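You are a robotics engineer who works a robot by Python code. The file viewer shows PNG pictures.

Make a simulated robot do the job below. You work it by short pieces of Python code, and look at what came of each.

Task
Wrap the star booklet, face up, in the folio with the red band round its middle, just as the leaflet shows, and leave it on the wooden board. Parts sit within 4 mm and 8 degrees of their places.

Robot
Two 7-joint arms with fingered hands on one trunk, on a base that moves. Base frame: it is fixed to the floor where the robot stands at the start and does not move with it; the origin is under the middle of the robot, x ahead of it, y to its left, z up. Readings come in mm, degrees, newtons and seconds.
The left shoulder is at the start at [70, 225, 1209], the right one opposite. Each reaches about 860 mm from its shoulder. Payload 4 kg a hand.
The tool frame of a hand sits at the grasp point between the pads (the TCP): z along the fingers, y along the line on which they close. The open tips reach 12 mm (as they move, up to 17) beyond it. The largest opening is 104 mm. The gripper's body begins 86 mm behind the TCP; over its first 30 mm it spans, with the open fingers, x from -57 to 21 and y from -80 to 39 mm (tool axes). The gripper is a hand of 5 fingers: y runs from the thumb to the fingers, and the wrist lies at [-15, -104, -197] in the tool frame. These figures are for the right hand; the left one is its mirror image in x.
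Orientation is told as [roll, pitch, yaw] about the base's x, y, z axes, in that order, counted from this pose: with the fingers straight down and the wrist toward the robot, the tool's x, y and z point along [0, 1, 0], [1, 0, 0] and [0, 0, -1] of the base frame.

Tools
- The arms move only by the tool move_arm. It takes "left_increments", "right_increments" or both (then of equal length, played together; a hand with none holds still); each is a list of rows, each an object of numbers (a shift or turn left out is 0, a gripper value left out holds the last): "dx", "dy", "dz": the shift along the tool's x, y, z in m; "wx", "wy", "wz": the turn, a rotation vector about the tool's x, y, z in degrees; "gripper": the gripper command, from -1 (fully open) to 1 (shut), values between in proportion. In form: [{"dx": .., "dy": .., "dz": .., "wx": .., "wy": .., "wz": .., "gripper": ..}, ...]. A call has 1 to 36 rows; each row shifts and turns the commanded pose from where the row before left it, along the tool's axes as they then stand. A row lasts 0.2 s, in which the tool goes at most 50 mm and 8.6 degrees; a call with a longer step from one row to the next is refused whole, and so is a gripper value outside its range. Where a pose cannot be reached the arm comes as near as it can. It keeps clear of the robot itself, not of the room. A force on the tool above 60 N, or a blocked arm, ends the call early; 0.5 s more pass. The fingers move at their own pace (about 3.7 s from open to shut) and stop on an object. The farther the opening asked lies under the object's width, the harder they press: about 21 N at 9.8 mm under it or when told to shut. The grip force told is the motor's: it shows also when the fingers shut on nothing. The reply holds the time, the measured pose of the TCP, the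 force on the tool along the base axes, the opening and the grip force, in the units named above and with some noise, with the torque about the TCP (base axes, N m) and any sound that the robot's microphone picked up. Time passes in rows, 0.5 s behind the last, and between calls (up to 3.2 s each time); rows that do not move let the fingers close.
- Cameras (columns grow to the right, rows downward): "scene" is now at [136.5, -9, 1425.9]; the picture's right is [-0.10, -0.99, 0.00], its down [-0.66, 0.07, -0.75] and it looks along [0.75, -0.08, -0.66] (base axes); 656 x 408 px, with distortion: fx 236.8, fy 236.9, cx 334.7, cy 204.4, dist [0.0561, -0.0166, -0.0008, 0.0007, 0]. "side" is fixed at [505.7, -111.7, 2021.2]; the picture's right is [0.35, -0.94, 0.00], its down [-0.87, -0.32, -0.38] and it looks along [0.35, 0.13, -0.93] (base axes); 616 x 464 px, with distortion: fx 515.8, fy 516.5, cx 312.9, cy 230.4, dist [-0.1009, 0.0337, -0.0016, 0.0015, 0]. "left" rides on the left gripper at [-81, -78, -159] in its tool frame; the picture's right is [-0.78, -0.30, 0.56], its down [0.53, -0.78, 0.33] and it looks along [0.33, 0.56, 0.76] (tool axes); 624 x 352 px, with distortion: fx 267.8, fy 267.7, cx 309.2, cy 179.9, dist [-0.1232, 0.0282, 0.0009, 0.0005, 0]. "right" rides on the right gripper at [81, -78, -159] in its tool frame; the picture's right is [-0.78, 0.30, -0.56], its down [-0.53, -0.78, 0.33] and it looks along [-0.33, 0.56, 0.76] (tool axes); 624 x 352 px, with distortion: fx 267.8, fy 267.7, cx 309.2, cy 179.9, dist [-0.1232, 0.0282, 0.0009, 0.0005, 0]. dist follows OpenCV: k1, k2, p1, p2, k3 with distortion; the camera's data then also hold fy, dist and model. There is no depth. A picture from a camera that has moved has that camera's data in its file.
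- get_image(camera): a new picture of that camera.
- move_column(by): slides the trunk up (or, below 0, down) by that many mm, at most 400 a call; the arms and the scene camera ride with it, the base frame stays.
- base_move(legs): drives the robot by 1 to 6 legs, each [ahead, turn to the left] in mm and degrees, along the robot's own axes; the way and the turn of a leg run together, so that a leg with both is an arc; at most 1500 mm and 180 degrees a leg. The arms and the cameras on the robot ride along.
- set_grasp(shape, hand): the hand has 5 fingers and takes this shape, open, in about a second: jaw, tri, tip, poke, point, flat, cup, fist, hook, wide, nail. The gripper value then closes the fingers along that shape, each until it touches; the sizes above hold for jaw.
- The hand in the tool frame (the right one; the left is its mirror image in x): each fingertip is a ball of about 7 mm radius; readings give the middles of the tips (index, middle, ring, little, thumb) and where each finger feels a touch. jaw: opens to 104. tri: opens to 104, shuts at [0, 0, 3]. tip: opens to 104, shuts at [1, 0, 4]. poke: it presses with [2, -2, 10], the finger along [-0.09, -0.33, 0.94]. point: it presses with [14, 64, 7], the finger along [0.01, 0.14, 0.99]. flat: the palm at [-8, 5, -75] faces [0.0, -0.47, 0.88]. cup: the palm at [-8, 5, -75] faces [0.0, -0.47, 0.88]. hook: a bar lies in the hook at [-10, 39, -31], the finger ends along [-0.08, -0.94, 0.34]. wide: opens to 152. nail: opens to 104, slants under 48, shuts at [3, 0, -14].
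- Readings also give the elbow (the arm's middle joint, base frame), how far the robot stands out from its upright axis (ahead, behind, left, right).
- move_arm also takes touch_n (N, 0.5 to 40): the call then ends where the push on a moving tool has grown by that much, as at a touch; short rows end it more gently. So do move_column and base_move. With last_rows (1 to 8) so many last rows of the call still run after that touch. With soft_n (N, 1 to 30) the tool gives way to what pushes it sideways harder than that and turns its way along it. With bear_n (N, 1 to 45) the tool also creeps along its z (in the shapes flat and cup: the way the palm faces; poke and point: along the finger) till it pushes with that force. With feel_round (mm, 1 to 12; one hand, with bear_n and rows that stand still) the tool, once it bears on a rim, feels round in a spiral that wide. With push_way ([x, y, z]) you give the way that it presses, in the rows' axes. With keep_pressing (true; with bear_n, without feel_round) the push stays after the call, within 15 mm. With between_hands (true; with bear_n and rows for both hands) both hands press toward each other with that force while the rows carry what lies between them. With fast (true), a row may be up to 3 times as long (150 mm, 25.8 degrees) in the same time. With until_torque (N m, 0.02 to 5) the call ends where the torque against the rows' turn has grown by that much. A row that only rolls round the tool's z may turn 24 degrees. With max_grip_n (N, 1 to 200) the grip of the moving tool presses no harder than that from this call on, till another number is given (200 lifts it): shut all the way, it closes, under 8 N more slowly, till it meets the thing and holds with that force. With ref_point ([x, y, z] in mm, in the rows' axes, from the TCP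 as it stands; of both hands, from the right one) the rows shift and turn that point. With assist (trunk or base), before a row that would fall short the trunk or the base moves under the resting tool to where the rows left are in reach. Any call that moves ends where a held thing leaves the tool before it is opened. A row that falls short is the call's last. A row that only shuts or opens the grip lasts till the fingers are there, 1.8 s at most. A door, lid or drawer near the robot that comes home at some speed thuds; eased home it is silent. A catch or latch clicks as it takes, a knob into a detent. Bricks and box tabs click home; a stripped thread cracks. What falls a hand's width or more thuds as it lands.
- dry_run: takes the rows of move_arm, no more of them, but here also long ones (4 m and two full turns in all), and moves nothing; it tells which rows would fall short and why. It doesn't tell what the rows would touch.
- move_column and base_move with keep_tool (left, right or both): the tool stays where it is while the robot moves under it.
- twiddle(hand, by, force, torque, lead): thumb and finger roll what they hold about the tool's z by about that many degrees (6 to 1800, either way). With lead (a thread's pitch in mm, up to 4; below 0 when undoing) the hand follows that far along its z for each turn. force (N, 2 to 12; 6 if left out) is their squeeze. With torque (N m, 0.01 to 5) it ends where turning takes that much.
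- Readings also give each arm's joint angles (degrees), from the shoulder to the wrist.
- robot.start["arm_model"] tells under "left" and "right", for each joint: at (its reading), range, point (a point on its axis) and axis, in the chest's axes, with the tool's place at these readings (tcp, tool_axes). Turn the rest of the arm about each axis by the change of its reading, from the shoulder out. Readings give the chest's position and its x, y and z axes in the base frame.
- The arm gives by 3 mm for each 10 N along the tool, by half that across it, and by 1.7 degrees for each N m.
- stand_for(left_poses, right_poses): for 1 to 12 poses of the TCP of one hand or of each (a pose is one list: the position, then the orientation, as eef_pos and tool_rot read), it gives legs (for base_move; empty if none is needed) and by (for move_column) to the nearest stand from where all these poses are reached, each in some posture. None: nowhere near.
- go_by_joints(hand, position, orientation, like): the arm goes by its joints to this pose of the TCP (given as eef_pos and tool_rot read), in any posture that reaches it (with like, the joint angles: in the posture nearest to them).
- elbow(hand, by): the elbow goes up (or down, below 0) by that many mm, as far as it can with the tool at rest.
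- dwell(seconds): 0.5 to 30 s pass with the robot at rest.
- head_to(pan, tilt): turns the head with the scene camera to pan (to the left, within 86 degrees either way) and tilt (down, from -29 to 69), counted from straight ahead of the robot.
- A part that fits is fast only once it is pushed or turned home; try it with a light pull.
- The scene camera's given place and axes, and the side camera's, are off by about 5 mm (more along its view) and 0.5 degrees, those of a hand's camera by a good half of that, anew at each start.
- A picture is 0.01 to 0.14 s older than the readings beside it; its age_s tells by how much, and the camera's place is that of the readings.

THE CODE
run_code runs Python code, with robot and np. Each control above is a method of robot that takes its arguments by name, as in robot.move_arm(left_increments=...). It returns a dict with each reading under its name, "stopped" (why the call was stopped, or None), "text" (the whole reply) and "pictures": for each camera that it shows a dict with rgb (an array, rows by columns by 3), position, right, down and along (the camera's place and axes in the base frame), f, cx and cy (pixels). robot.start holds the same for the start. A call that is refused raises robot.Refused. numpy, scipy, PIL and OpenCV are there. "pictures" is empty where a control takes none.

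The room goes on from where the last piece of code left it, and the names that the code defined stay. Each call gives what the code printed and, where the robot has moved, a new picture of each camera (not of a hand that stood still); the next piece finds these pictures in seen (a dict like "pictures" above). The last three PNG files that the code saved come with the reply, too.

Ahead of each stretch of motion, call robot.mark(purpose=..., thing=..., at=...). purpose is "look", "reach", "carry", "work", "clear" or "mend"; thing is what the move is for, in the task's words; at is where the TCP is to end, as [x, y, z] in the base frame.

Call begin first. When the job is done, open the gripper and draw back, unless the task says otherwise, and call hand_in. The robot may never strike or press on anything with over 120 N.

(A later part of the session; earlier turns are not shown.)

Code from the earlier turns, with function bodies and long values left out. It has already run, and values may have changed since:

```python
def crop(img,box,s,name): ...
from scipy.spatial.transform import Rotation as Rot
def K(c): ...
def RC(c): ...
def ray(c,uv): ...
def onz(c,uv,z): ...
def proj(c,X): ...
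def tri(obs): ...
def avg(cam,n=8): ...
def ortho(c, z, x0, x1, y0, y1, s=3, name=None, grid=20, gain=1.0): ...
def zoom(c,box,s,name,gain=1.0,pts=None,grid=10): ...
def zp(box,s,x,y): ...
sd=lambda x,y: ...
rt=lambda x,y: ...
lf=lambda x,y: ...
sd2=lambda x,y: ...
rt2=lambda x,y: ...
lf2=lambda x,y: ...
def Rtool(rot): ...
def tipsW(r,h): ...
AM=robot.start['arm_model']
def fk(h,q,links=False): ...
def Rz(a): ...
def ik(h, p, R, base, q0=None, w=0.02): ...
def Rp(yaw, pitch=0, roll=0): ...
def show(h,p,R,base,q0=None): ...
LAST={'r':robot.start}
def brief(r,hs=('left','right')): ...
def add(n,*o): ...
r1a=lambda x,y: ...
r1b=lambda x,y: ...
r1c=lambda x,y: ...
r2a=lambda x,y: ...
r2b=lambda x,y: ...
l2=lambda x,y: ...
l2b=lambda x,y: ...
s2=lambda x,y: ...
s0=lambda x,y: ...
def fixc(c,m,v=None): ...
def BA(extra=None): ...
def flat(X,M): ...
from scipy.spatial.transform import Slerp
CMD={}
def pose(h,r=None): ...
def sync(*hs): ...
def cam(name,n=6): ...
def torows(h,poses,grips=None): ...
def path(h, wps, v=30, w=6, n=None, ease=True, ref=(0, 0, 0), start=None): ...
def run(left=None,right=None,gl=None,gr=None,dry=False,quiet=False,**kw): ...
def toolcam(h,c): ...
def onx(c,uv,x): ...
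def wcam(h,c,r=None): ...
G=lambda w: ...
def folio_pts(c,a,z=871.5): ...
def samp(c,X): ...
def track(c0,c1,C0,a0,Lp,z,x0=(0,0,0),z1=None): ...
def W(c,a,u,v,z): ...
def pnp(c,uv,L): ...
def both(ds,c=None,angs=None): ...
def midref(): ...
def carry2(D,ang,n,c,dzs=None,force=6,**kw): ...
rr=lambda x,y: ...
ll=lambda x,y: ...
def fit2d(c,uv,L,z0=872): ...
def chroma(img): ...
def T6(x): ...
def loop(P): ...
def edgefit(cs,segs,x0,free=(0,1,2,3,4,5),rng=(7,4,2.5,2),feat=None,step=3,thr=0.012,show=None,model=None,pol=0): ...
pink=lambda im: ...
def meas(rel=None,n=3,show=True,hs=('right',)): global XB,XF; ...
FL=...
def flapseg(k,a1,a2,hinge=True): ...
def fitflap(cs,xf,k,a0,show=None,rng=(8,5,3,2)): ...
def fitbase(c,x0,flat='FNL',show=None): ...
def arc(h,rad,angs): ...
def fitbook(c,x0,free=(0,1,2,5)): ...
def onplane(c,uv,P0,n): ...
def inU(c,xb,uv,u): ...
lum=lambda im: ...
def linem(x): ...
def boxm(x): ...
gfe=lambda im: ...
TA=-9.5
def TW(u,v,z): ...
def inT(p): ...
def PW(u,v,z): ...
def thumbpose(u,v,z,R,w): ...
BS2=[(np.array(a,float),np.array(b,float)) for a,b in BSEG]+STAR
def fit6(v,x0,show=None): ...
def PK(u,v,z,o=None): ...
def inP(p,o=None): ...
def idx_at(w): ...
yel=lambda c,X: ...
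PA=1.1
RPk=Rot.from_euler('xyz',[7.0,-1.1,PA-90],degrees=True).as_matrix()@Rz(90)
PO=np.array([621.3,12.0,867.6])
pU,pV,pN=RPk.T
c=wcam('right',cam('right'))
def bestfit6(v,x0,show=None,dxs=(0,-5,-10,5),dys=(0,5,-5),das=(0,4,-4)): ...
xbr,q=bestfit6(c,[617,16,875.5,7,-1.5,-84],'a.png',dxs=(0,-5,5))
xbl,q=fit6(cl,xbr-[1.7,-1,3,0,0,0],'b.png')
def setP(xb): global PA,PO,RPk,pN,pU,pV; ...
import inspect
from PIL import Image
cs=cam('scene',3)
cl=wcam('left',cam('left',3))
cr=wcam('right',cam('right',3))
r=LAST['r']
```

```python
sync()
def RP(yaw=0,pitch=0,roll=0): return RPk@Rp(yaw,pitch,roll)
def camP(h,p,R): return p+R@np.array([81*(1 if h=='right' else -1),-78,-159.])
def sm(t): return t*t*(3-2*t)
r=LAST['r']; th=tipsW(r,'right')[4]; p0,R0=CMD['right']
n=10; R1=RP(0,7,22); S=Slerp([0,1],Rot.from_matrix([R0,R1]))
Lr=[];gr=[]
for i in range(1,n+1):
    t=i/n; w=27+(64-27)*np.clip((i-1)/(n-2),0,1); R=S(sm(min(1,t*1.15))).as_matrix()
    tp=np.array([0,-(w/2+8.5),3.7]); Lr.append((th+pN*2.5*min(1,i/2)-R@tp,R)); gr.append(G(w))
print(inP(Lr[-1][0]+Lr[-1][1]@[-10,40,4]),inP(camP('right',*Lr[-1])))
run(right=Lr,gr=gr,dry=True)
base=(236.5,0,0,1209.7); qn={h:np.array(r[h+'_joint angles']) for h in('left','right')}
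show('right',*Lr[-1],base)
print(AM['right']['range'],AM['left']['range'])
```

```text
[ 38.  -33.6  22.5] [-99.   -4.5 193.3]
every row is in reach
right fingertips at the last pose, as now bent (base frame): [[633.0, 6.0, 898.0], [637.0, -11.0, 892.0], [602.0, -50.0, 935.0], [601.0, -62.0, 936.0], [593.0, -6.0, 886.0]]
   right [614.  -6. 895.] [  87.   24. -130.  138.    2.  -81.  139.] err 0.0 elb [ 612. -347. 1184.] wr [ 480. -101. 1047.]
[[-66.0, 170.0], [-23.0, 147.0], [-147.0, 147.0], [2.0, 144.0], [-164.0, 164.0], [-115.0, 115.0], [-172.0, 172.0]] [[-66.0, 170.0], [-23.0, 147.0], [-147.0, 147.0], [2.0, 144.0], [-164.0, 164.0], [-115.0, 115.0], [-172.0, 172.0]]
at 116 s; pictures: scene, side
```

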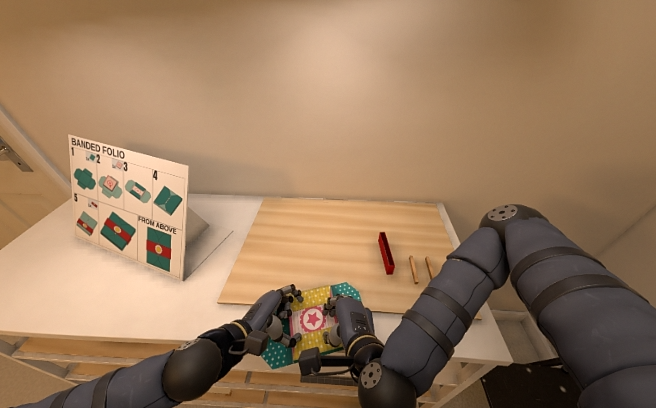

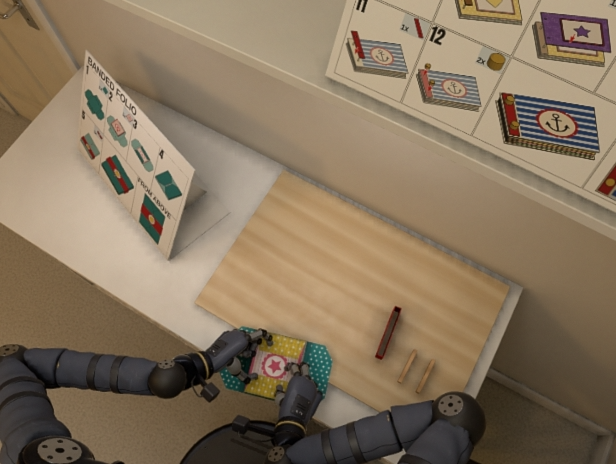

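```python
def thumbpose(th,R,w,z=3.7): return (th-R@np.array([0,-(w/2+8.5),z]),R)
n=10; R1=RP(0,11,22); S=Slerp([0,1],Rot.from_matrix([R0,R1]))
Lr=[];gr=[]
for i in range(1,n+1):
    t=i/n; w=27+(66-27)*np.clip((i-1)/(n-2),0,1); R=S(sm(min(1,t*1.25))).as_matrix()
    Lr.append(thumbpose(th+pN*2.5*min(1,i/2),R,w)); gr.append(G(w))
for pt,dz in ((9,2.3),(6.5,1.8),(5,1.5)):
    Lr.append(thumbpose(th+pN*dz,RP(0,pt,22),66)); gr.append(G(66))
Lr+=[Lr[-1]]*2
robot.mark(purpose='work',thing='short flaps of the folio',at=Lr[-1][0].round().tolist())
r=run(right=Lr,gr=gr)
def st(r=None,hs=('left','right')):
    r=r or LAST['r']
    for h in hs:
        T=inP(tipsW(r,h)); F=np.array(r.get(h+'_mean force',r[h+'_ft_force']))
        print(h,'idx',T[0],'mid',T[1],'thumb',T[4],'F_P',(F@RPk).round(2),'T_P',(np.array(r[h+'_ft_torque'])@RPk).round(2),'touch',r.get(h+'_touch'))
def pics(k=2,n=3,gain=1.4):
    global cl,cr
    cl=wcam('left',cam('left',n)); cr=wcam('right',cam('right',n))
    for c,nm in((cl,'l.png'),(cr,'r.png')):
        Image.fromarray(np.clip(c['rgb']*gain,0,255).astype(np.uint8)).resize((624*k,352*k),Image.LANCZOS).save(nm)
st(); pics()
print(fit6(cr,xbr),fit6(cl,xbl))
```

```text
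t 119.1 stopped None {'left_mean force': [-0.11, -0.59, 3.92], 'left_still pressing with': 4, 'left_touch': [[6.3, 39.0, 5.3], None, None, None, [3.7, -40.2, 5.9]], 'right_mean force': [-0.1, 0.07, -0.23], "right joints allow a turn about the tool's z of": [70.0, -350.0]}
  right [615.8, -5.1, 892.3] [20.7, -10.9, 5.1] F [0.9, -0.1, -0.3] T [-0.01, -0.01, -0.03] w 67.1 gf 0.0 tri
    q [82.4, 28.6, -123.7, 137.2, 3.3, -78.6, 131.5] elb [599.3, -369.8, 1160.9] tips [[8.7, 40.4, 4.1], [-8.6, 39.1, 3.7], [-24.8, -7.2, -55.0], [-36.2, -9.5, -60.4], [0.1, -41.7, 3.0]]
left idx [44.3 21.6 14.9] mid [ 9.8 62.4 44.4] thumb [-31.8  37.5  15.1] F_P [ 0.24 -0.69  3.9 ] T_P [ 0.03  0.12 -0.  ] touch [[6.3, 39.0, 5.3], None, None, None, [3.7, -40.2, 5.9]]
right idx [ 40.2 -15.2  25. ] mid [ 38.7 -31.4  18.8] thumb [-41.8 -20.3  16.2] F_P [-0.11  0.09 -0.22] T_P [-0.01 -0.01 -0.03] touch None
(array([615.37,  18.54, 876.17,   6.11,  -1.52, -82.92]), (123, 247, 0.1)) (array([613.79,  17.99, 872.89,   6.28,  -1.9 , -82.87]), (125, 247, 0.14))
at 119 s; pictures: scene, right, side, l.png, r.png
```

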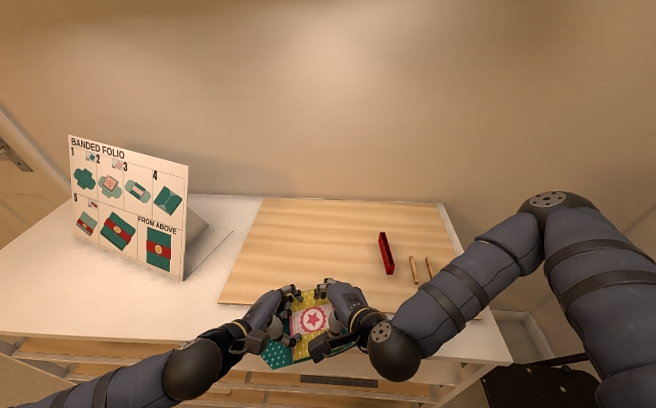

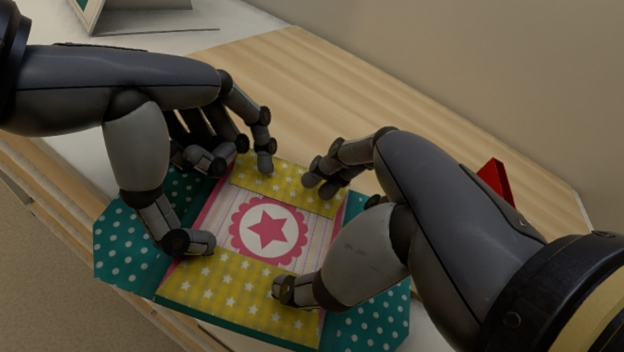

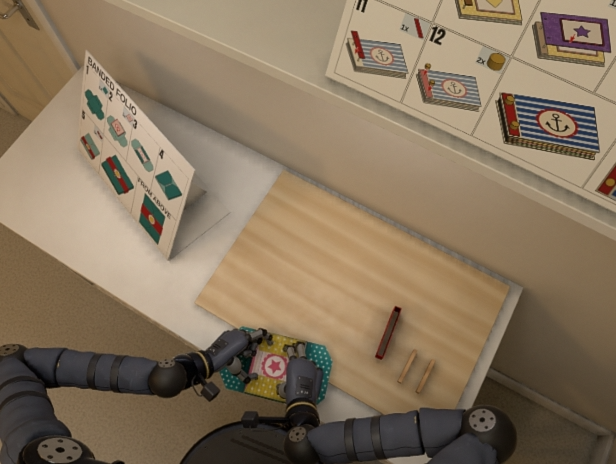

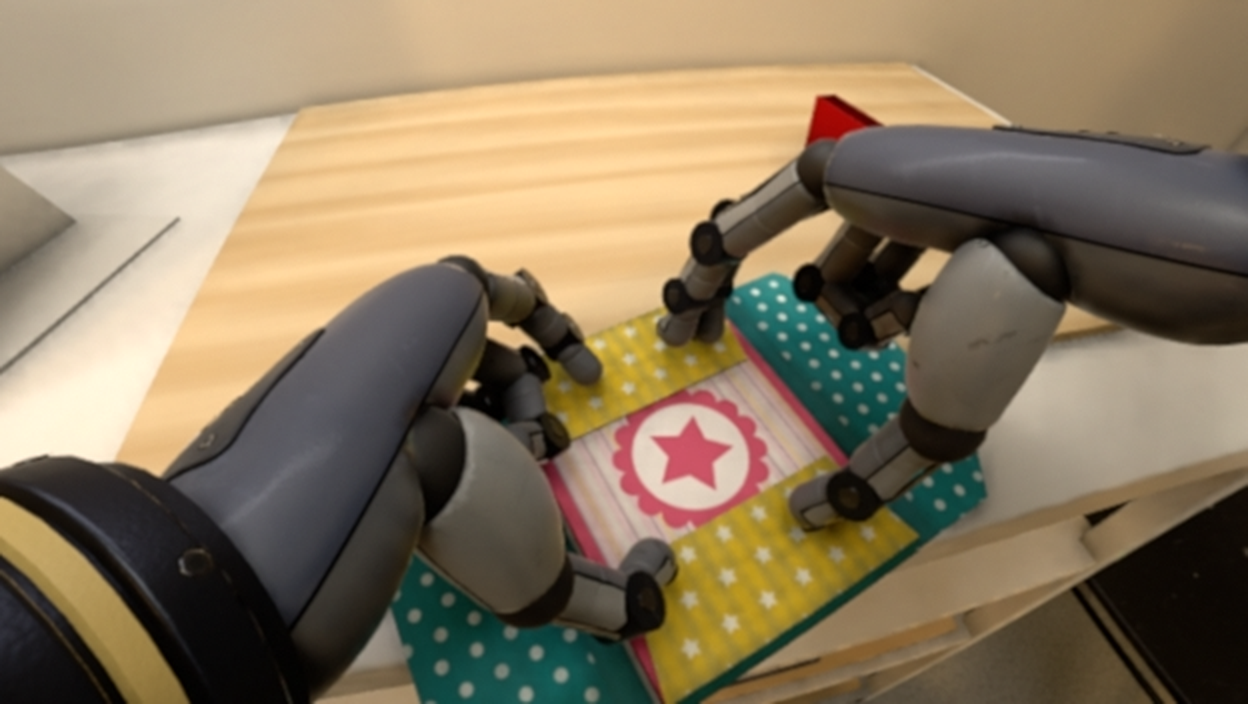

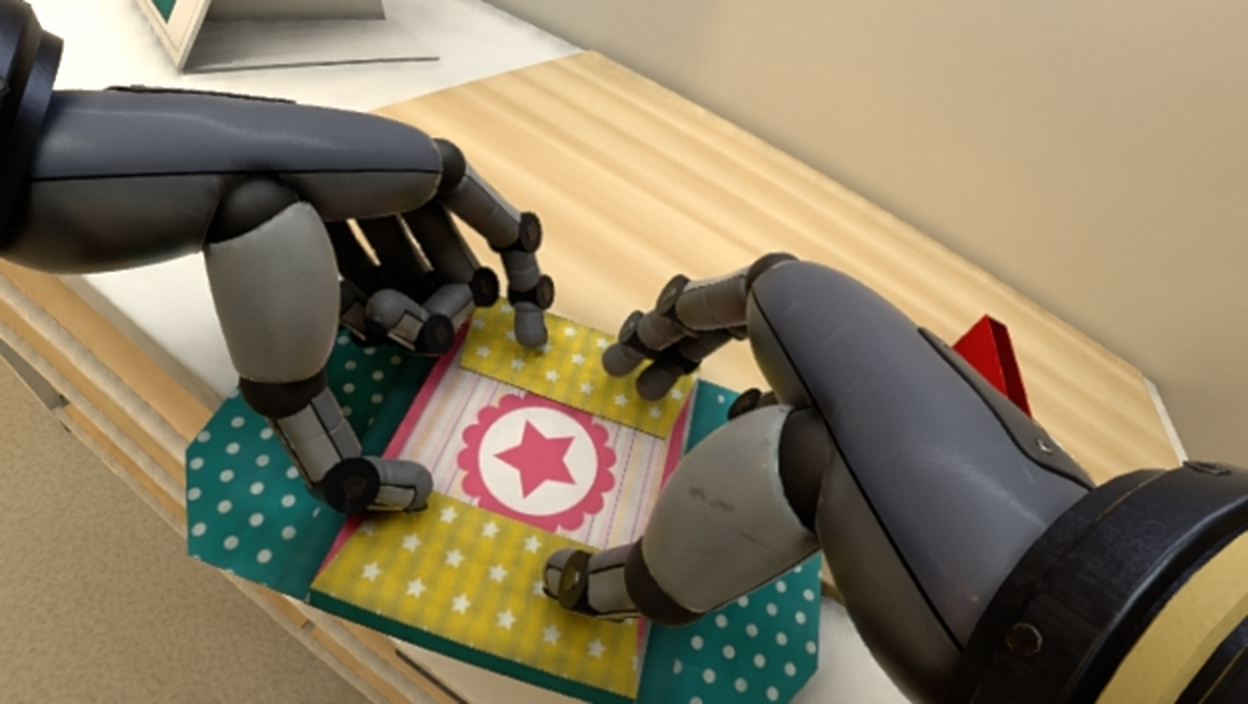

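```python
Lr=[thumbpose(th+pN*dz,RP(0,pt,22),66) for pt,dz in((4,0.5),(3.2,-0.5),(3.2,-1.0))]; Lr+=[Lr[-1]]*2
robot.mark(purpose='work',thing='short flaps of the folio',at=Lr[-1][0].round().tolist())
r=run(right=Lr,bear_n=6,keep_pressing=True,push_way=(Lr[-1][1].T@-pN).tolist())
st()
print(FL)
xbl=fit6(cl,xbl)[0]; xbr=fit6(cr,xbr)[0]
print(inT(PK(-40,119,0)),inT(PK(40,119,0)),inT(PK(-70,96,0)))
Rb,tb=T6(xbl)
pts=np.array([tb+Rb@Rz(90)@np.array([u,v,-6.]) for u,v in((-40,119),(40,119),(-70,96),(-70,55),(-40,-119),(40,-119),(70,-96),(-70,-96))])
zoom(cl,(160,100,520,352),3,'l.png',1.5,pts)
Rb,tb=T6(xbr)
pts=np.array([tb+Rb@Rz(90)@np.array([u,v,-6.]) for u,v in((-40,119),(40,119),(-70,96),(-70,55),(-40,-119),(40,-119),(70,-96),(-70,-96))]+[TW(552,v,864.5) for v in range(180,330,20)])
zoom(cr,(20,120,430,352),3,'r.png',1.5,pts);
```

```text
t 120.7 stopped None {'left_mean force': [0.35, 0.3, 4.42], 'left_still pressing with': 4, 'left_touch': [None, None, None, None, [3.2, -40.6, 6.0]], 'right_mean force': [-0.63, -0.51, 5.41], 'right_still pressing with': 6, 'right_touch': [None, [-12.7, 39.4, 12.2], None, None, [-4.8, -43.8, 11.3]], "right joints allow a turn about the tool's z of": [70.0, -350.0]}
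  right [616.0, -4.6, 888.7] [20.7, -9.3, 6.2] F [-1.0, 0.3, 4.5] T [-0.03, -0.02, 0.03] w 65.1 gf 0.0 tri
    q [83.1, 29.3, -123.3, 136.4, 5.4, -75.3, 130.3] elb [601.0, -371.5, 1164.2] tips [[8.7, 40.4, 4.1], [-8.9, 40.2, 3.1], [-24.8, -7.2, -55.0], [-36.2, -9.5, -60.4], [0.0, -40.8, 1.3]]
left idx [43.9 21.9 14.6] mid [ 9.5 62.7 44.3] thumb [-31.   37.8  16.3] F_P [0.86 0.12 4.36] T_P [0.03 0.15 0.  ] touch [None, None, None, None, [3.2, -40.6, 6.0]]
right idx [ 39.9 -13.9  20.3] mid [ 39.7 -30.5  14.6] thumb [-41.3 -21.3  15.3] F_P [-0.1  -0.59  5.44] T_P [-0.03 -0.02  0.03] touch [None, [-12.7, 39.4, 12.2], None, None, [-4.8, -43.8, 11.3]]
{'R': {'d': (0, -1), 'h': 70, 's': 8.7, 'L': 42.6, 'w0': 52.5, 'w1': 44, 'k': 0}, 'L': {'d': (0, 1), 'h': 70, 's': 8.7, 'L': 42.6, 'w0': 52.5, 'w1': 44, 'k': 0}, 'F': {'d': (1, 0), 'h': 54.5, 's': 10.5, 'L': 53.8, 'w0': 70, 'w1': 40, 'k': 31}, 'N': {'d': (-1, 0), 'h': 54.5, 's': 10.5, 'L': 53.8, 'w0': 70, 'w1': 40, 'k': 31}}
[532.4 221.5 861.7] [608.6 244.5 870.4] [510.5 190.9 859.1]
at 121 s; pictures: scene, side, l.png, r.png
```

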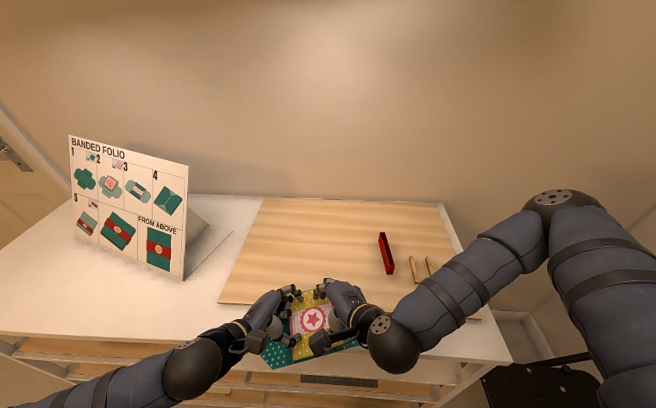

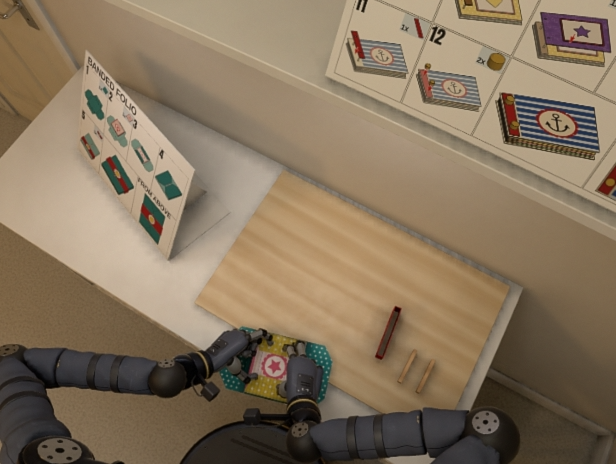

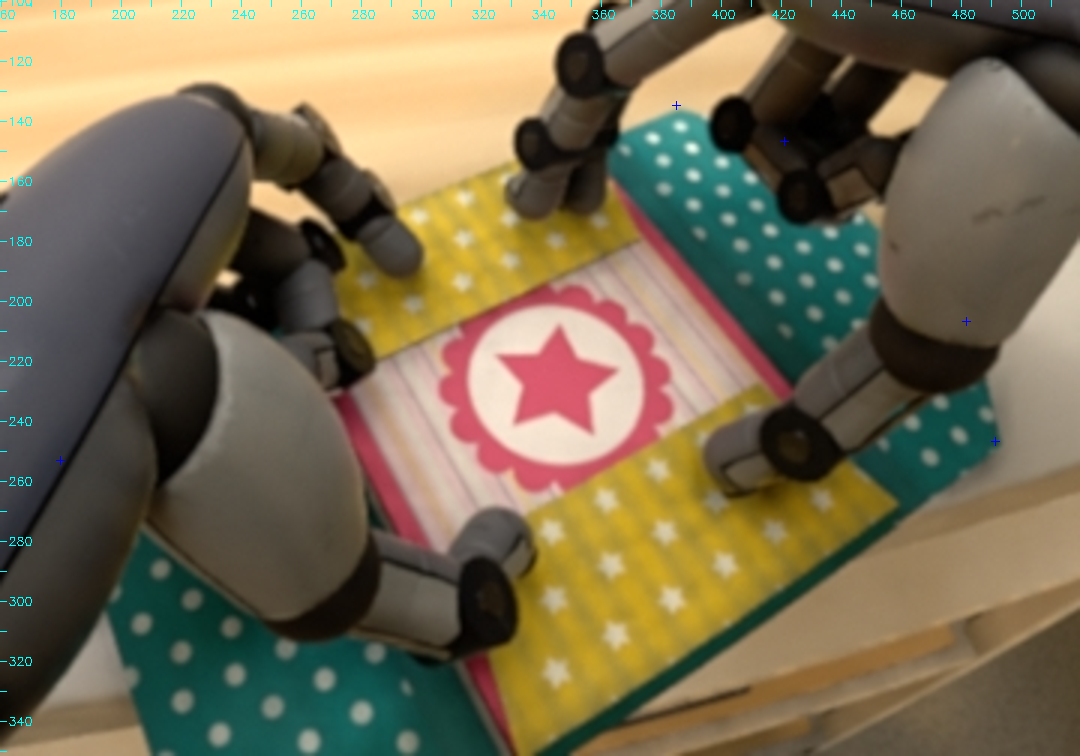

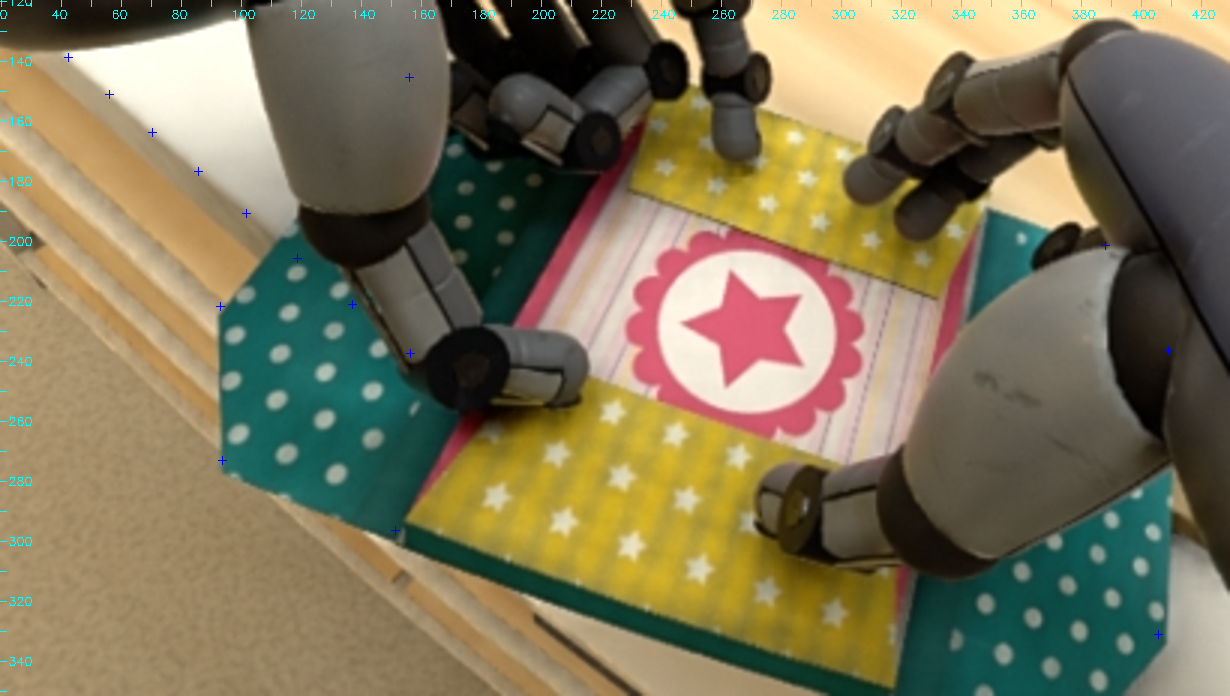

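```python
xb=(xbl+xbr)/2; xb[2]=873.1; setP(xb)
Ra=RP(8,32,-35)
p0,R0=CMD['left']=pose('left')
Ll=path('left',[(p0+pN*14+pV*6,None),(PK(-38,135,42),RP(4,20,-35))],v=28,w=6)
robot.mark(purpose='reach',thing='left long flap of the folio',at=PK(-25,122,0).round().tolist())
r=run(left=Ll,gl=G(80))
r=robot.set_grasp(shape='tip',hand='left'); brief(r,['left']); st()
pics()
print(fit6(cr,xbr),fit6(cl,xbl))
```

```text
t 122.2 stopped None {'left hand out of reach, approached as far as the arm can': 'row 5 (row 5: joint 4 at its end (1 is at the shoulder); short by 17.0 mm and 4.0 degrees)', 'right_still pressing with': 6, 'right_touch': [None, [-12.6, 39.7, 13.1], None, None, [-5.0, -45.1, 10.8]], "left joints allow a turn about the tool's z of": [290.0, 0.0]}
  left [596.6, 90.8, 898.3] [-37.6, -14.3, 9.2] F [0.5, 0.1, -0.4] T [0.0, 0.02, -0.03] w 80.2 gf 0.1 nail
    q [9.9, 58.1, -63.8, 143.8, -23.6, -56.4, 109.9] elb [346.4, 497.2, 1024.3] tips [[0.4, 47.5, 4.1], [8.8, -3.9, -46.2], [25.3, -7.2, -55.0], [36.9, -9.2, -60.9], [0.2, -47.1, 2.5]]
t 123.1 stopped None {'right_still pressing with': 6, 'right_touch': [None, [-13.4, 39.6, 11.7], None, None, [-5.5, -45.1, 11.0]]}
  left [595.8, 90.5, 898.5] [-37.6, -14.3, 9.1] F [-0.5, 0.4, -0.5] T [0.04, -0.01, -0.02] w 92.0 gf 0.0 tip
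    q [9.9, 58.2, -63.8, 143.9, -23.6, -56.4, 109.9] elb [346.4, 497.2, 1024.3] tips [[-0.2, 58.1, 2.2], [8.8, -3.9, -46.2], [25.3, -7.2, -55.0], [36.9, -9.2, -60.9], [-0.1, -59.0, 2.9]]
left idx [51.1 73.3 41.1] mid [-16.  107.1  66. ] thumb [-64.7  69.9  23.8] F_P [-0.5   0.47 -0.44] T_P [ 0.04 -0.01 -0.02] touch None
right idx [ 41.2 -15.2  23.6] mid [ 40.7 -31.4  17.1] thumb [-40.9 -20.6  16. ] F_P [-0.27 -1.36  5.42] T_P [-0.04  0.18  0.09] touch [None, [-13.4, 39.6, 11.7], None, None, [-5.5, -45.1, 11.0]]
(array([614.92,  18.38, 875.07,   6.37,  -1.65, -82.91]), (127, 247, 0.07)) (array([614.76,  18.24, 873.  ,   6.18,  -1.87, -82.82]), (142, 247, 0.13))
at 125 s; pictures: scene, right, left, side, l.png, r.png
```

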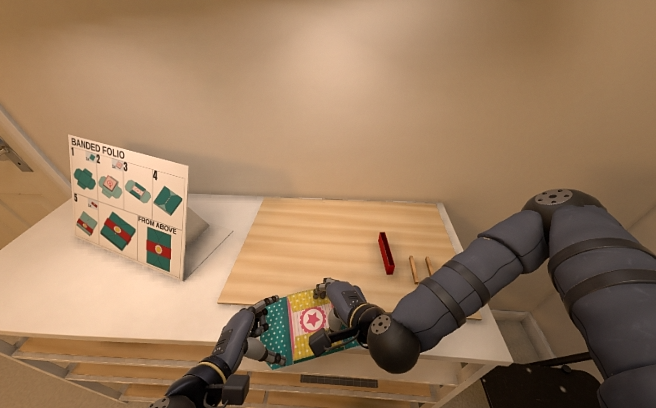

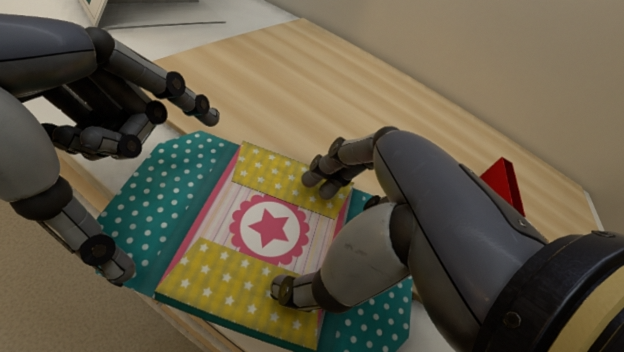

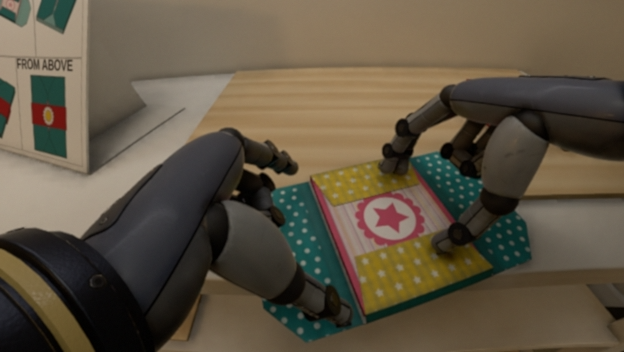

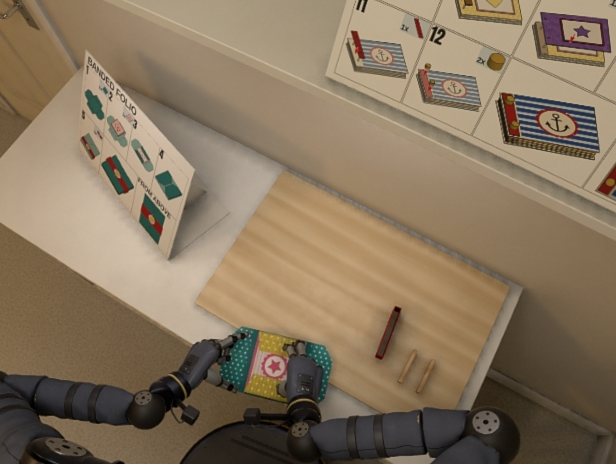

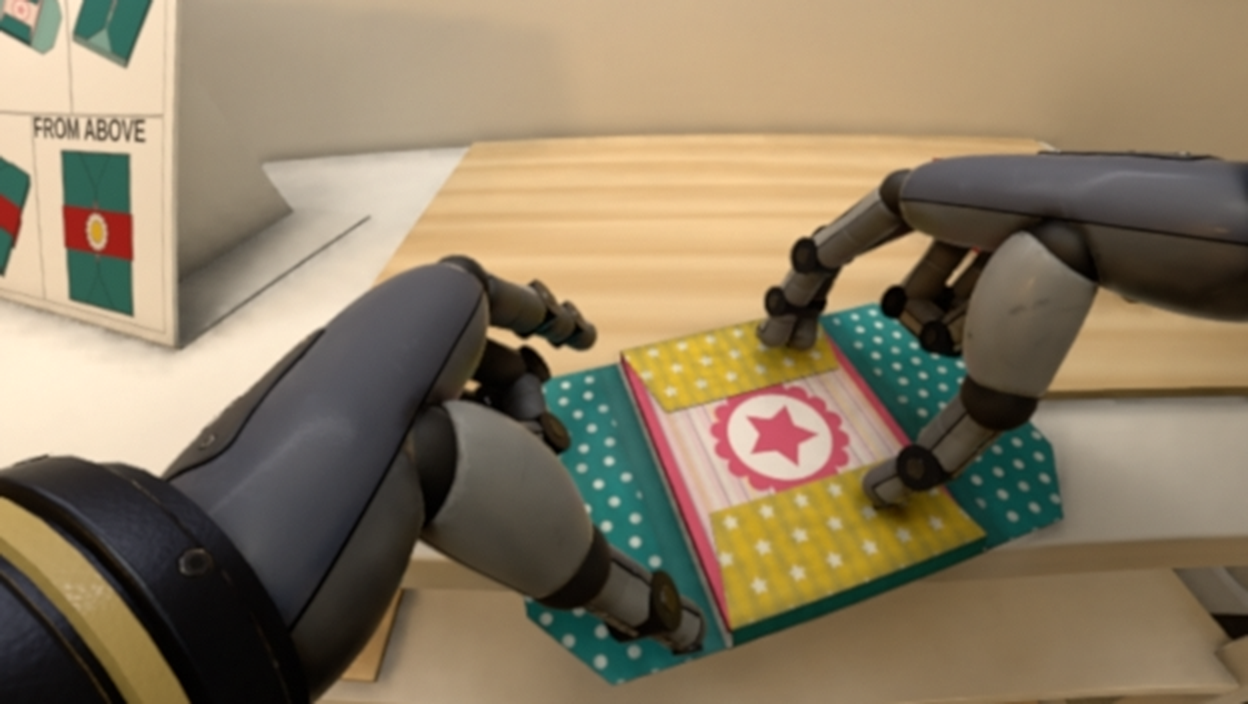

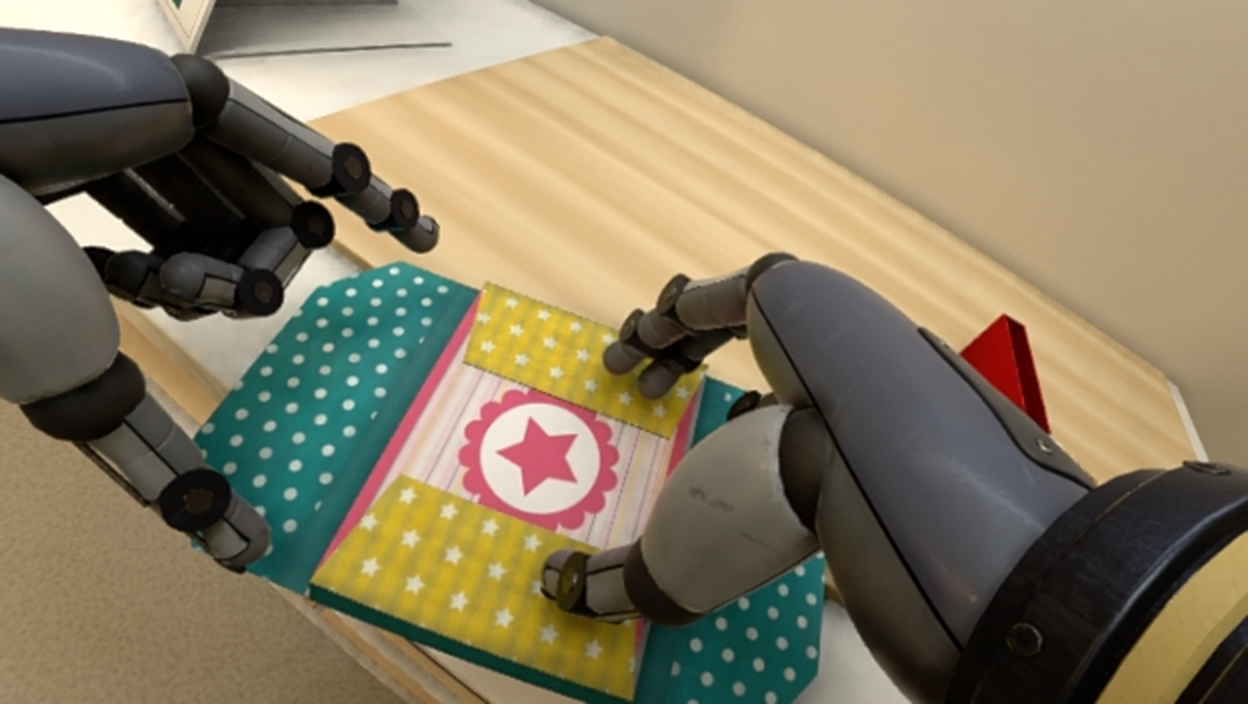

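```python
sync('left'); r=LAST['r']; qn={h:np.array(r[h+'_joint angles']) for h in('left','right')}
L=fk('left',qn['left'],True)[2]; print(L.round(0),np.linalg.norm(L[5]-L[1]),np.linalg.norm(fk('left',np.zeros(7),True)[2][5]-L[1]))
def RT(y=0,p=0,r=0): return Rp(TA+y,p,r)
PL=[thumbpose(PK(-44,110,-12),RP(8,32,-35),40),thumbpose(PK(-20,62,55),RP(0,10,-38),40),thumbpose(PK(-20,16,20),RP(0,0,-38),40),(TW(570,119,890),RT(-50,4,-30)),(TW(570,119,890),RT(-50,4,10)),(TW(495,119,870),RT(-90,0,0))]
PR=[(pose('right')),thumbpose(TW(532,9,850),RT(-8,38,35),40),(np.array([768,-188,900.]),Rp(87,0,0)),(TW(690,119,900),RT(0,0,0)),(TW(700,119,890),RT(0,-40,0)),(TW(670,119,890),RT(90,0,0)),(TW(620,119,890),RT(90,0,20))]
for b in ((236,0,0,1209),(150,0,0,1209),(110,0,0,1209),(130,0,0,1260)):
    print(b)
    for p,R in PL: show('left',p,R,b)
    for p,R in PR: show('right',p,R,b,np.array([40,40,-70,110,0,-40,90.]))
```

```text
[[  70.  155.    0.]
 [  70.  225.    0.]
 [  79.  309.  -51.]
 [ 111.  496. -185.]
 [ 147.  403. -200.]
 [ 202.  199. -195.]
 [ 246.  179. -220.]] 237.03898625370732 640.0999798486326
(236, 0, 0, 1209)
   left [577. 138. 864.] [ -6.  48. -71. 132. -72. -78. 132.] err 0.0 elb [289. 459. 976.] wr [362. 162. 923.]
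   left [607.  87. 927.] [  9.  54. -58. 143. -21. -57. 110.] err 18.5 elb [ 347.  483. 1006.] wr [ 453.  191. 1021.]
   left [619.  38. 890.] [ 20.  47. -65. 138.  -6. -60. 104.] err 0.0 elb [396. 456. 990.] wr [ 483.  159. 1020.]
   left [582.  23. 890.] [ 30.  42. -51. 121.  77. -60.   7.] err 0.0 elb [445. 434. 994.] wr [ 615.  180. 1047.]
   left [582.  23. 890.] [ 53.  41. -86. 139.  25. -69.  36.] err 0.0 elb [ 517.  425. 1052.] wr [ 506.  116. 1079.]
   left [508.  36. 870.] [ 110.   21. -146.  134.   15.  -11.   63.] err 0.0 elb [ 606.  331. 1300.] wr [ 540.  136. 1067.]
   right [616.  -5. 889.] [ 37.  37. -77. 136.   2. -78.  87.] err 0.0 elb [ 475. -406.  991.] wr [ 495. -102. 1050.]
   right [542. -96. 867.] [ -1.  37. -85. 130. -75. -95. 123.] err 0.0 elb [ 304. -406.  933.] wr [328. -96. 933.]
   right [ 768. -188.  900.] [  95.   47. -118.   88.  -47.   46.  109.] err 0.0 elb [ 543. -455. 1222.] wr [ 778. -293. 1097.]
   right [700.   3. 900.] [  53.   15.  -74.  113.   19. -108.   85.] err 0.0 elb [ 567. -293. 1018.] wr [ 595.    6. 1097.]
   right [710.   2. 890.] [  59.   12.  -63.   84.   59. -104.   71.] err 0.0 elb [ 589. -277. 1047.] wr [ 754.  -21. 1108.]
   right [680.   7. 890.] [ 58.  32. -73. 107.  71. -60. -12.] err 0.0 elb [ 556. -383. 1061.] wr [ 678.  -99. 1087.]
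   right [631.  15. 890.] [ 47.  27. -60. 103.  83. -73. -14.] err 0.0 elb [ 533. -360. 1011.] wr [ 694. -101. 1070.]
(150, 0, 0, 1209)
   left [577. 138. 864.] [  3.  45. -64. 126. -58. -71. 129.] err 0.0 elb [243. 446. 964.] wr [362. 162. 923.]
   left [607.  87. 927.] [ 25.  52. -59. 135.  -5. -56. 107.] err 0.0 elb [ 320.  475. 1017.] wr [ 443.  191. 1038.]
   left [619.  38. 890.] [ 32.  44. -64. 125.   7. -53. 100.] err 0.0 elb [ 358.  443. 1002.] wr [ 483.  159. 1020.]
   left [582.  23. 890.] [ 32.  30. -41. 103.  79. -71.  -5.] err 0.0 elb [389. 379. 970.] wr [ 615.  180. 1047.]
   left [582.  23. 890.] [ 58.  40. -82. 125.  37. -59.  26.] err 0.0 elb [ 448.  421. 1072.] wr [ 506.  116. 1079.]
   left [508.  36. 870.] [ 40.  37. -59. 119.  74. -73. -34.] err 0.0 elb [ 404.  408. 1004.] wr [ 540.  136. 1067.]
   right [616.  -5. 889.] [ 46.  36. -75. 123.  13. -68.  84.] err 0.0 elb [ 423. -403. 1019.] wr [ 495. -102. 1050.]
   right [542. -96. 867.] [  7.  35. -75. 127. -62. -88. 122.] err 0.0 elb [ 261. -400.  932.] wr [328. -96. 933.]
   right [ 768. -188.  900.] [  90.   34. -113.   61.  -39.   58.   99.] err 0.0 elb [ 503. -395. 1201.] wr [ 778. -293. 1097.]
   right [700.   3. 900.] [ 58.  14. -72.  97.  23. -96.  79.] err 0.0 elb [ 499. -285. 1043.] wr [ 595.    6. 1097.]
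   right [710.   2. 890.] [  63.    2.  -56.   57.   52. -101.   53.] err 0.0 elb [ 520. -221. 1070.] wr [ 754.  -21. 1108.]
   right [680.   7. 890.] [ 56.  23. -62.  87.  75. -67. -29.] err 0.0 elb [ 483. -336. 1042.] wr [ 678.  -99. 1087.]
   right [631.  15. 890.] [ 49.  17. -51.  82.  82. -81. -27.] err 0.0 elb [ 471. -309. 1011.] wr [ 694. -101. 1070.]
(110, 0, 0, 1209)
   left [577. 138. 864.] [  8.  43. -61. 122. -53. -67. 127.] err 0.0 elb [224. 438. 960.] wr [362. 162. 923.]
   left [607.  87. 927.] [ 30.  50. -59. 128.  -0. -53. 105.] err 0.0 elb [ 302.  467. 1019.] wr [ 443.  191. 1038.]
   left [619.  38. 890.] [ 36.  42. -64. 118.  12. -50.  97.] err 0.0 elb [ 339.  434. 1008.] wr [ 483.  159. 1020.]
   left [582.  23. 890.] [ 35.  25. -37.  94.  79. -76. -10.] err 0.0 elb [368. 351. 968.] wr [ 615.  180. 1047.]
   left [582.  23. 890.] [ 59.  38. -80. 117.  42. -56.  19.] err 0.0 elb [ 416.  413. 1074.] wr [ 506.  116. 1079.]
   left [508.  36. 870.] [  82.   39. -106.  111.  -82.   40.  143.] err 0.0 elb [ 446.  416. 1165.] wr [ 540.  136. 1067.]
   right [616.  -5. 889.] [ 49.  35. -74. 116.  18. -63.  82.] err 0.0 elb [ 398. -397. 1029.] wr [ 495. -102. 1050.]
   right [542. -96. 867.] [ 11.  34. -72. 123. -56. -85. 121.] err 0.0 elb [ 242. -395.  932.] wr [328. -96. 933.]
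   right [ 768. -188.  900.] [  86.   26. -111.   42.  -36.   66.   94.] err 0.0 elb [ 485. -350. 1183.] wr [ 777. -293. 1097.]
   right [700.   3. 900.] [ 60.  12. -71.  88.  24. -91.  75.] err 0.0 elb [ 467. -274. 1053.] wr [ 595.    6. 1097.]
   right [710.   2. 890.] [ 68.  -5. -51.  38.  46. -97.  43.] err 0.0 elb [ 487. -180. 1097.] wr [ 754.  -21. 1108.]
   right [680.   7. 890.] [ 56.  17. -57.  76.  75. -70. -37.] err 0.0 elb [ 452. -307. 1041.] wr [ 678.  -99. 1087.]
   right [631.  15. 890.] [ 52.  12. -47.  70.  81. -84. -33.] err 0.0 elb [ 445. -280. 1020.] wr [ 694. -101. 1070.]
(130, 0, 0, 1260)
   left [577. 138. 864.] [  6.  42. -65. 115. -61. -67. 136.] err 0.0 elb [ 233.  432. 1005.] wr [362. 162. 923.]
   left [607.  87. 927.] [ 22.  49. -61. 125. -11. -49. 109.] err 0.0 elb [ 296.  464. 1053.] wr [ 443.  191. 1038.]
   left [619.  38. 890.] [ 30.  42. -67. 115.   2. -45. 102.] err 0.0 elb [ 337.  432. 1042.] wr [ 483.  159. 1020.]
   left [582.  23. 890.] [ 30.  26. -40.  93.  77. -70. -14.] err 0.0 elb [ 363.  357. 1005.] wr [ 615.  180. 1047.]
   left [582.  23. 890.] [ 59.  38. -90. 116.  33. -50.  27.] err 0.0 elb [ 433.  415. 1122.] wr [ 506.  116. 1079.]
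   left [508.  36. 870.] [ 36.  35. -60. 110.  72. -69. -42.] err 0.0 elb [ 375.  398. 1040.] wr [ 540.  136. 1067.]
   right [616.  -5. 889.] [ 43.  35. -76. 114.   9. -59.  84.] err 0.0 elb [ 395. -396. 1055.] wr [ 495. -102. 1050.]
   right [542. -96. 867.] [ 10.  34. -77. 116. -61. -84. 130.] err 0.0 elb [ 252. -394.  981.] wr [328. -96. 933.]
   right [ 768. -188.  900.] [  82.   28. -112.   46.  -36.   60.   92.] err 0.0 elb [ 497. -361. 1213.] wr [ 777. -293. 1097.]
   right [700.   3. 900.] [ 55.  12. -73.  89.  19. -88.  77.] err 0.0 elb [ 469. -277. 1076.] wr [ 595.    6. 1097.]
   right [710.   2. 890.] [ 62.  -3. -54.  43.  47. -93.  46.] err 0.0 elb [ 495. -193. 1115.] wr [ 754.  -21. 1108.]
   right [680.   7. 890.] [ 52.  19. -61.  78.  73. -64. -37.] err 0.0 elb [ 457. -316. 1073.] wr [ 678.  -99. 1087.]
   right [631.  15. 890.] [ 47.  13. -50.  71.  80. -79. -36.] err 0.0 elb [ 446. -287. 1049.] wr [ 694. -101. 1070.]
at 125 s; pictures: none, as the robot has not moved
```

```python
robot.mark(purpose='reach',thing='left long flap of the folio',at=PK(-25,122,0).round().tolist())
r=robot.base_move(legs=[[-100,0]],keep_tool='both'); brief(r); st(); sync()
pics()
xbr,q=bestfit6(cr,xbr); print(xbr,q); xbl,q=bestfit6(cl,xbl); print(xbl,q)
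```

```text
t 128.8 stopped None {'right_still pressing with': 6, 'right_touch': [None, [-13.7, 40.3, 12.0], None, None, [-5.3, -44.2, 10.9]]}
  left [595.5, 90.1, 898.1] [-37.6, -14.3, 9.1] F [0.3, 0.7, 0.5] T [-0.02, 0.0, 0.0] w 92.0 gf 0.2 tip
    q [24.8, 53.1, -61.4, 130.4, -5.7, -50.0, 104.0] elb [304.1, 477.2, 1020.8] tips [[-0.2, 58.1, 2.2], [8.8, -3.9, -46.2], [25.3, -7.2, -55.0], [36.9, -9.2, -60.9], [0.1, -60.2, 1.9]]
  right [615.8, -4.7, 889.0] [20.6, -9.1, 6.2] F [-0.8, 0.1, 5.6] T [-0.01, 0.14, 0.04] w 68.2 gf 1.3 tri
    q [88.8, 30.6, -121.2, 120.8, 13.7, -56.5, 125.0] elb [500.6, -379.0, 1194.8] tips [[8.5, 40.7, 3.2], [-8.9, 40.2, 3.1], [-24.7, -5.8, -57.4], [-36.0, -7.5, -62.2], [0.8, -41.6, 3.8]]
left idx [50.7 73.  40.7] mid [-16.4 106.7  65.6] thumb [-66.4  70.3  24. ] F_P [0.44 0.64 0.47] T_P [-0.02  0.    0.  ] touch None
right idx [ 40.8 -15.2  23.6] mid [ 40.3 -31.3  17.1] thumb [-41.3 -20.4  16. ] F_P [-0.17  0.03  5.66] T_P [0.01 0.14 0.04] touch [None, [-13.7, 40.3, 12.0], None, None, [-5.3, -44.2, 10.9]]
[614.89  18.57 875.06   6.24  -1.63 -82.99] (127, 247, 0.08)
[614.85  18.45 873.02   6.18  -1.81 -82.92] (142, 247, 0.13)
at 131 s; pictures: scene, side, l.png, r.png
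```

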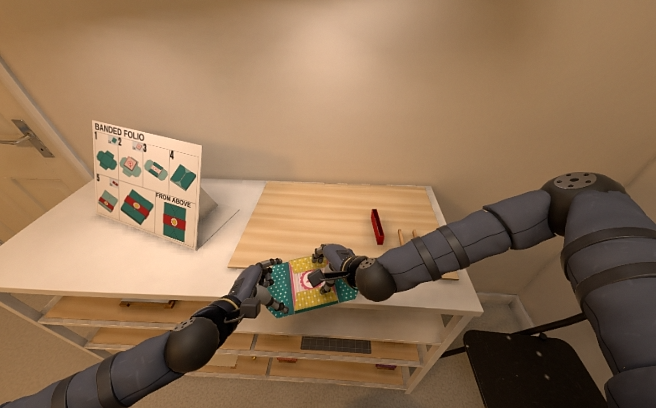

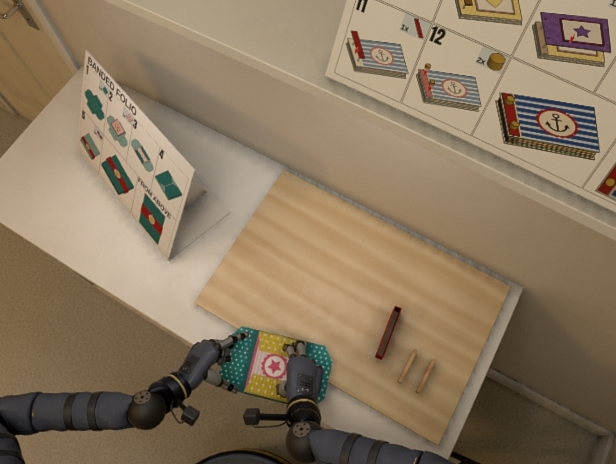

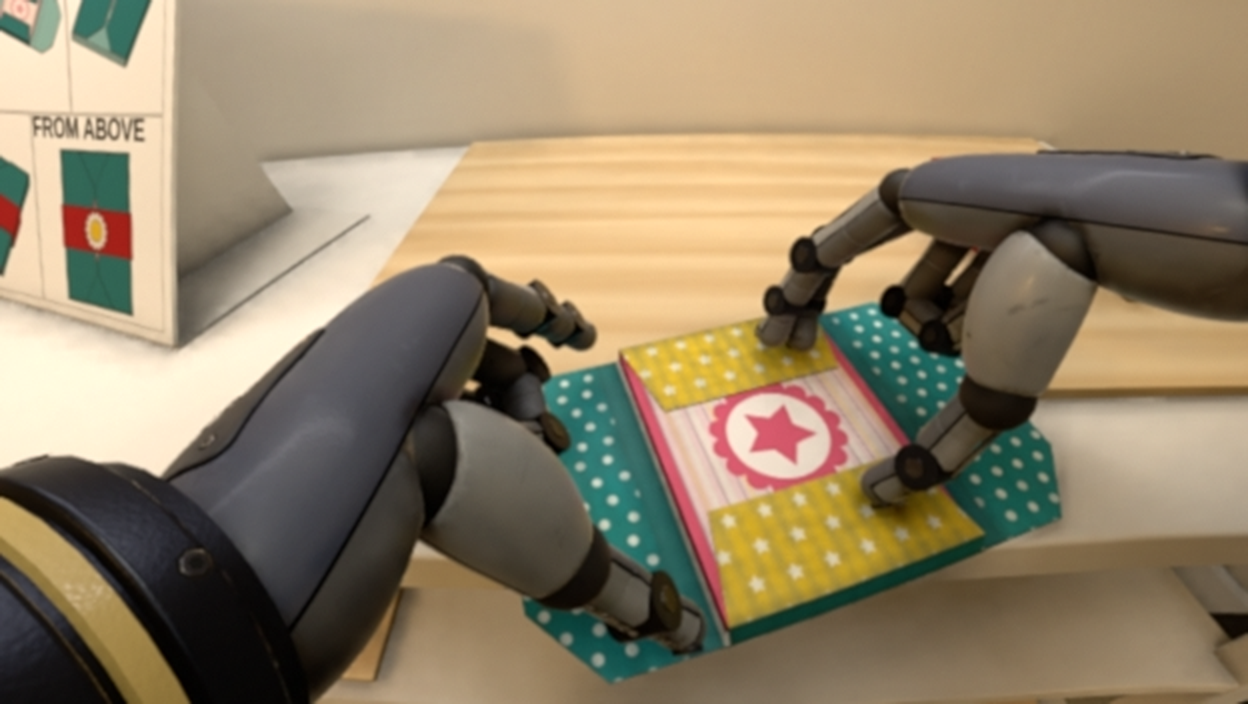

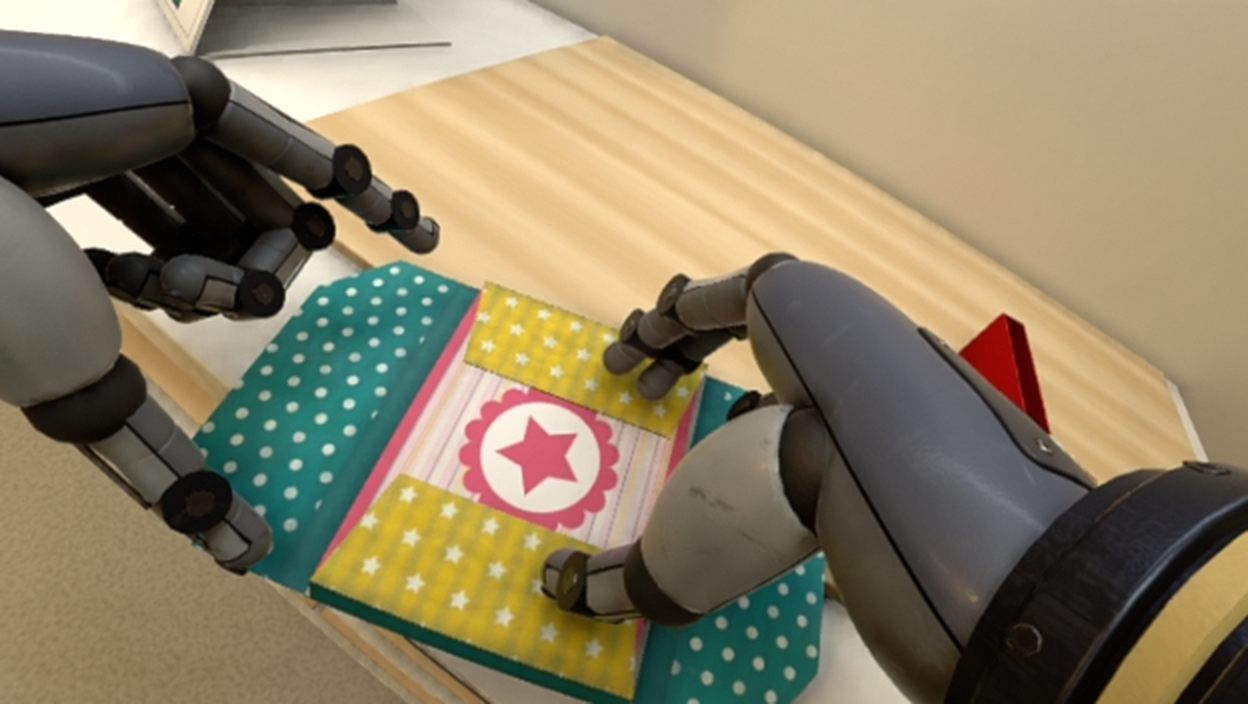

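```python
def intool(h,c,px,x):
    p,R=pose(h); X=onplane(c,np.array(px)/2-.25,p+R[:,0]*x,R[:,0]); return ((np.ravel(X)-p)@R).round(1)
for nm,px,x in(('IP',(918,468),8),('MCP',(1000,405),0),('tip',(882,487),0),('iPIP',(803,253),16),('iDIP',(775,300),16),('itip',(772,330),8.5),('rPIP',(893,301),-18),('rDIP',(935,338),-18)): print('R',nm,intool('right',cl,px,x))
for nm,px,x in(('IP',(195,500),-8),('MCP',(85,400),0),('tip',(243,540),0),('iPIP',(350,168),-8),('iDIP',(403,208),-8),('iMCP',(200,90),0),('mPIP',(312,226),1),('mDIP',(258,292),1)): print('L',nm,intool('left',cr,px,x))
xb=(xbl+xbr)/2; xb[2]=873.1; setP(xb)
# flap corners by stereo
```

```text
R IP [  8.  -47.1 -19.1]
R MCP [ -0.  -45.7 -51.5]
R tip [ -0.  -41.3   3.3]
R iPIP [ 16.   47.3 -37.2]
R iDIP [ 16.   45.3 -12.6]
R itip [ 8.5 43.1  3. ]
R rPIP [-18.   21.2 -38.3]
R rDIP [-18.   -4.1 -41.7]
L IP [ -8.  -54.7 -20.4]
L MCP [ -0.  -43.8 -52. ]
L tip [  0.  -59.8   1.4]
L iPIP [ -8.   50.9 -36.9]
L iDIP [ -8.   56.1 -14.2]
L iMCP [  0.   37.2 -78.5]
L mPIP [  1.   31.2 -32.1]
L mDIP [  1.    3.2 -33.4]
at 131 s; pictures: none, as the robot has not moved
```

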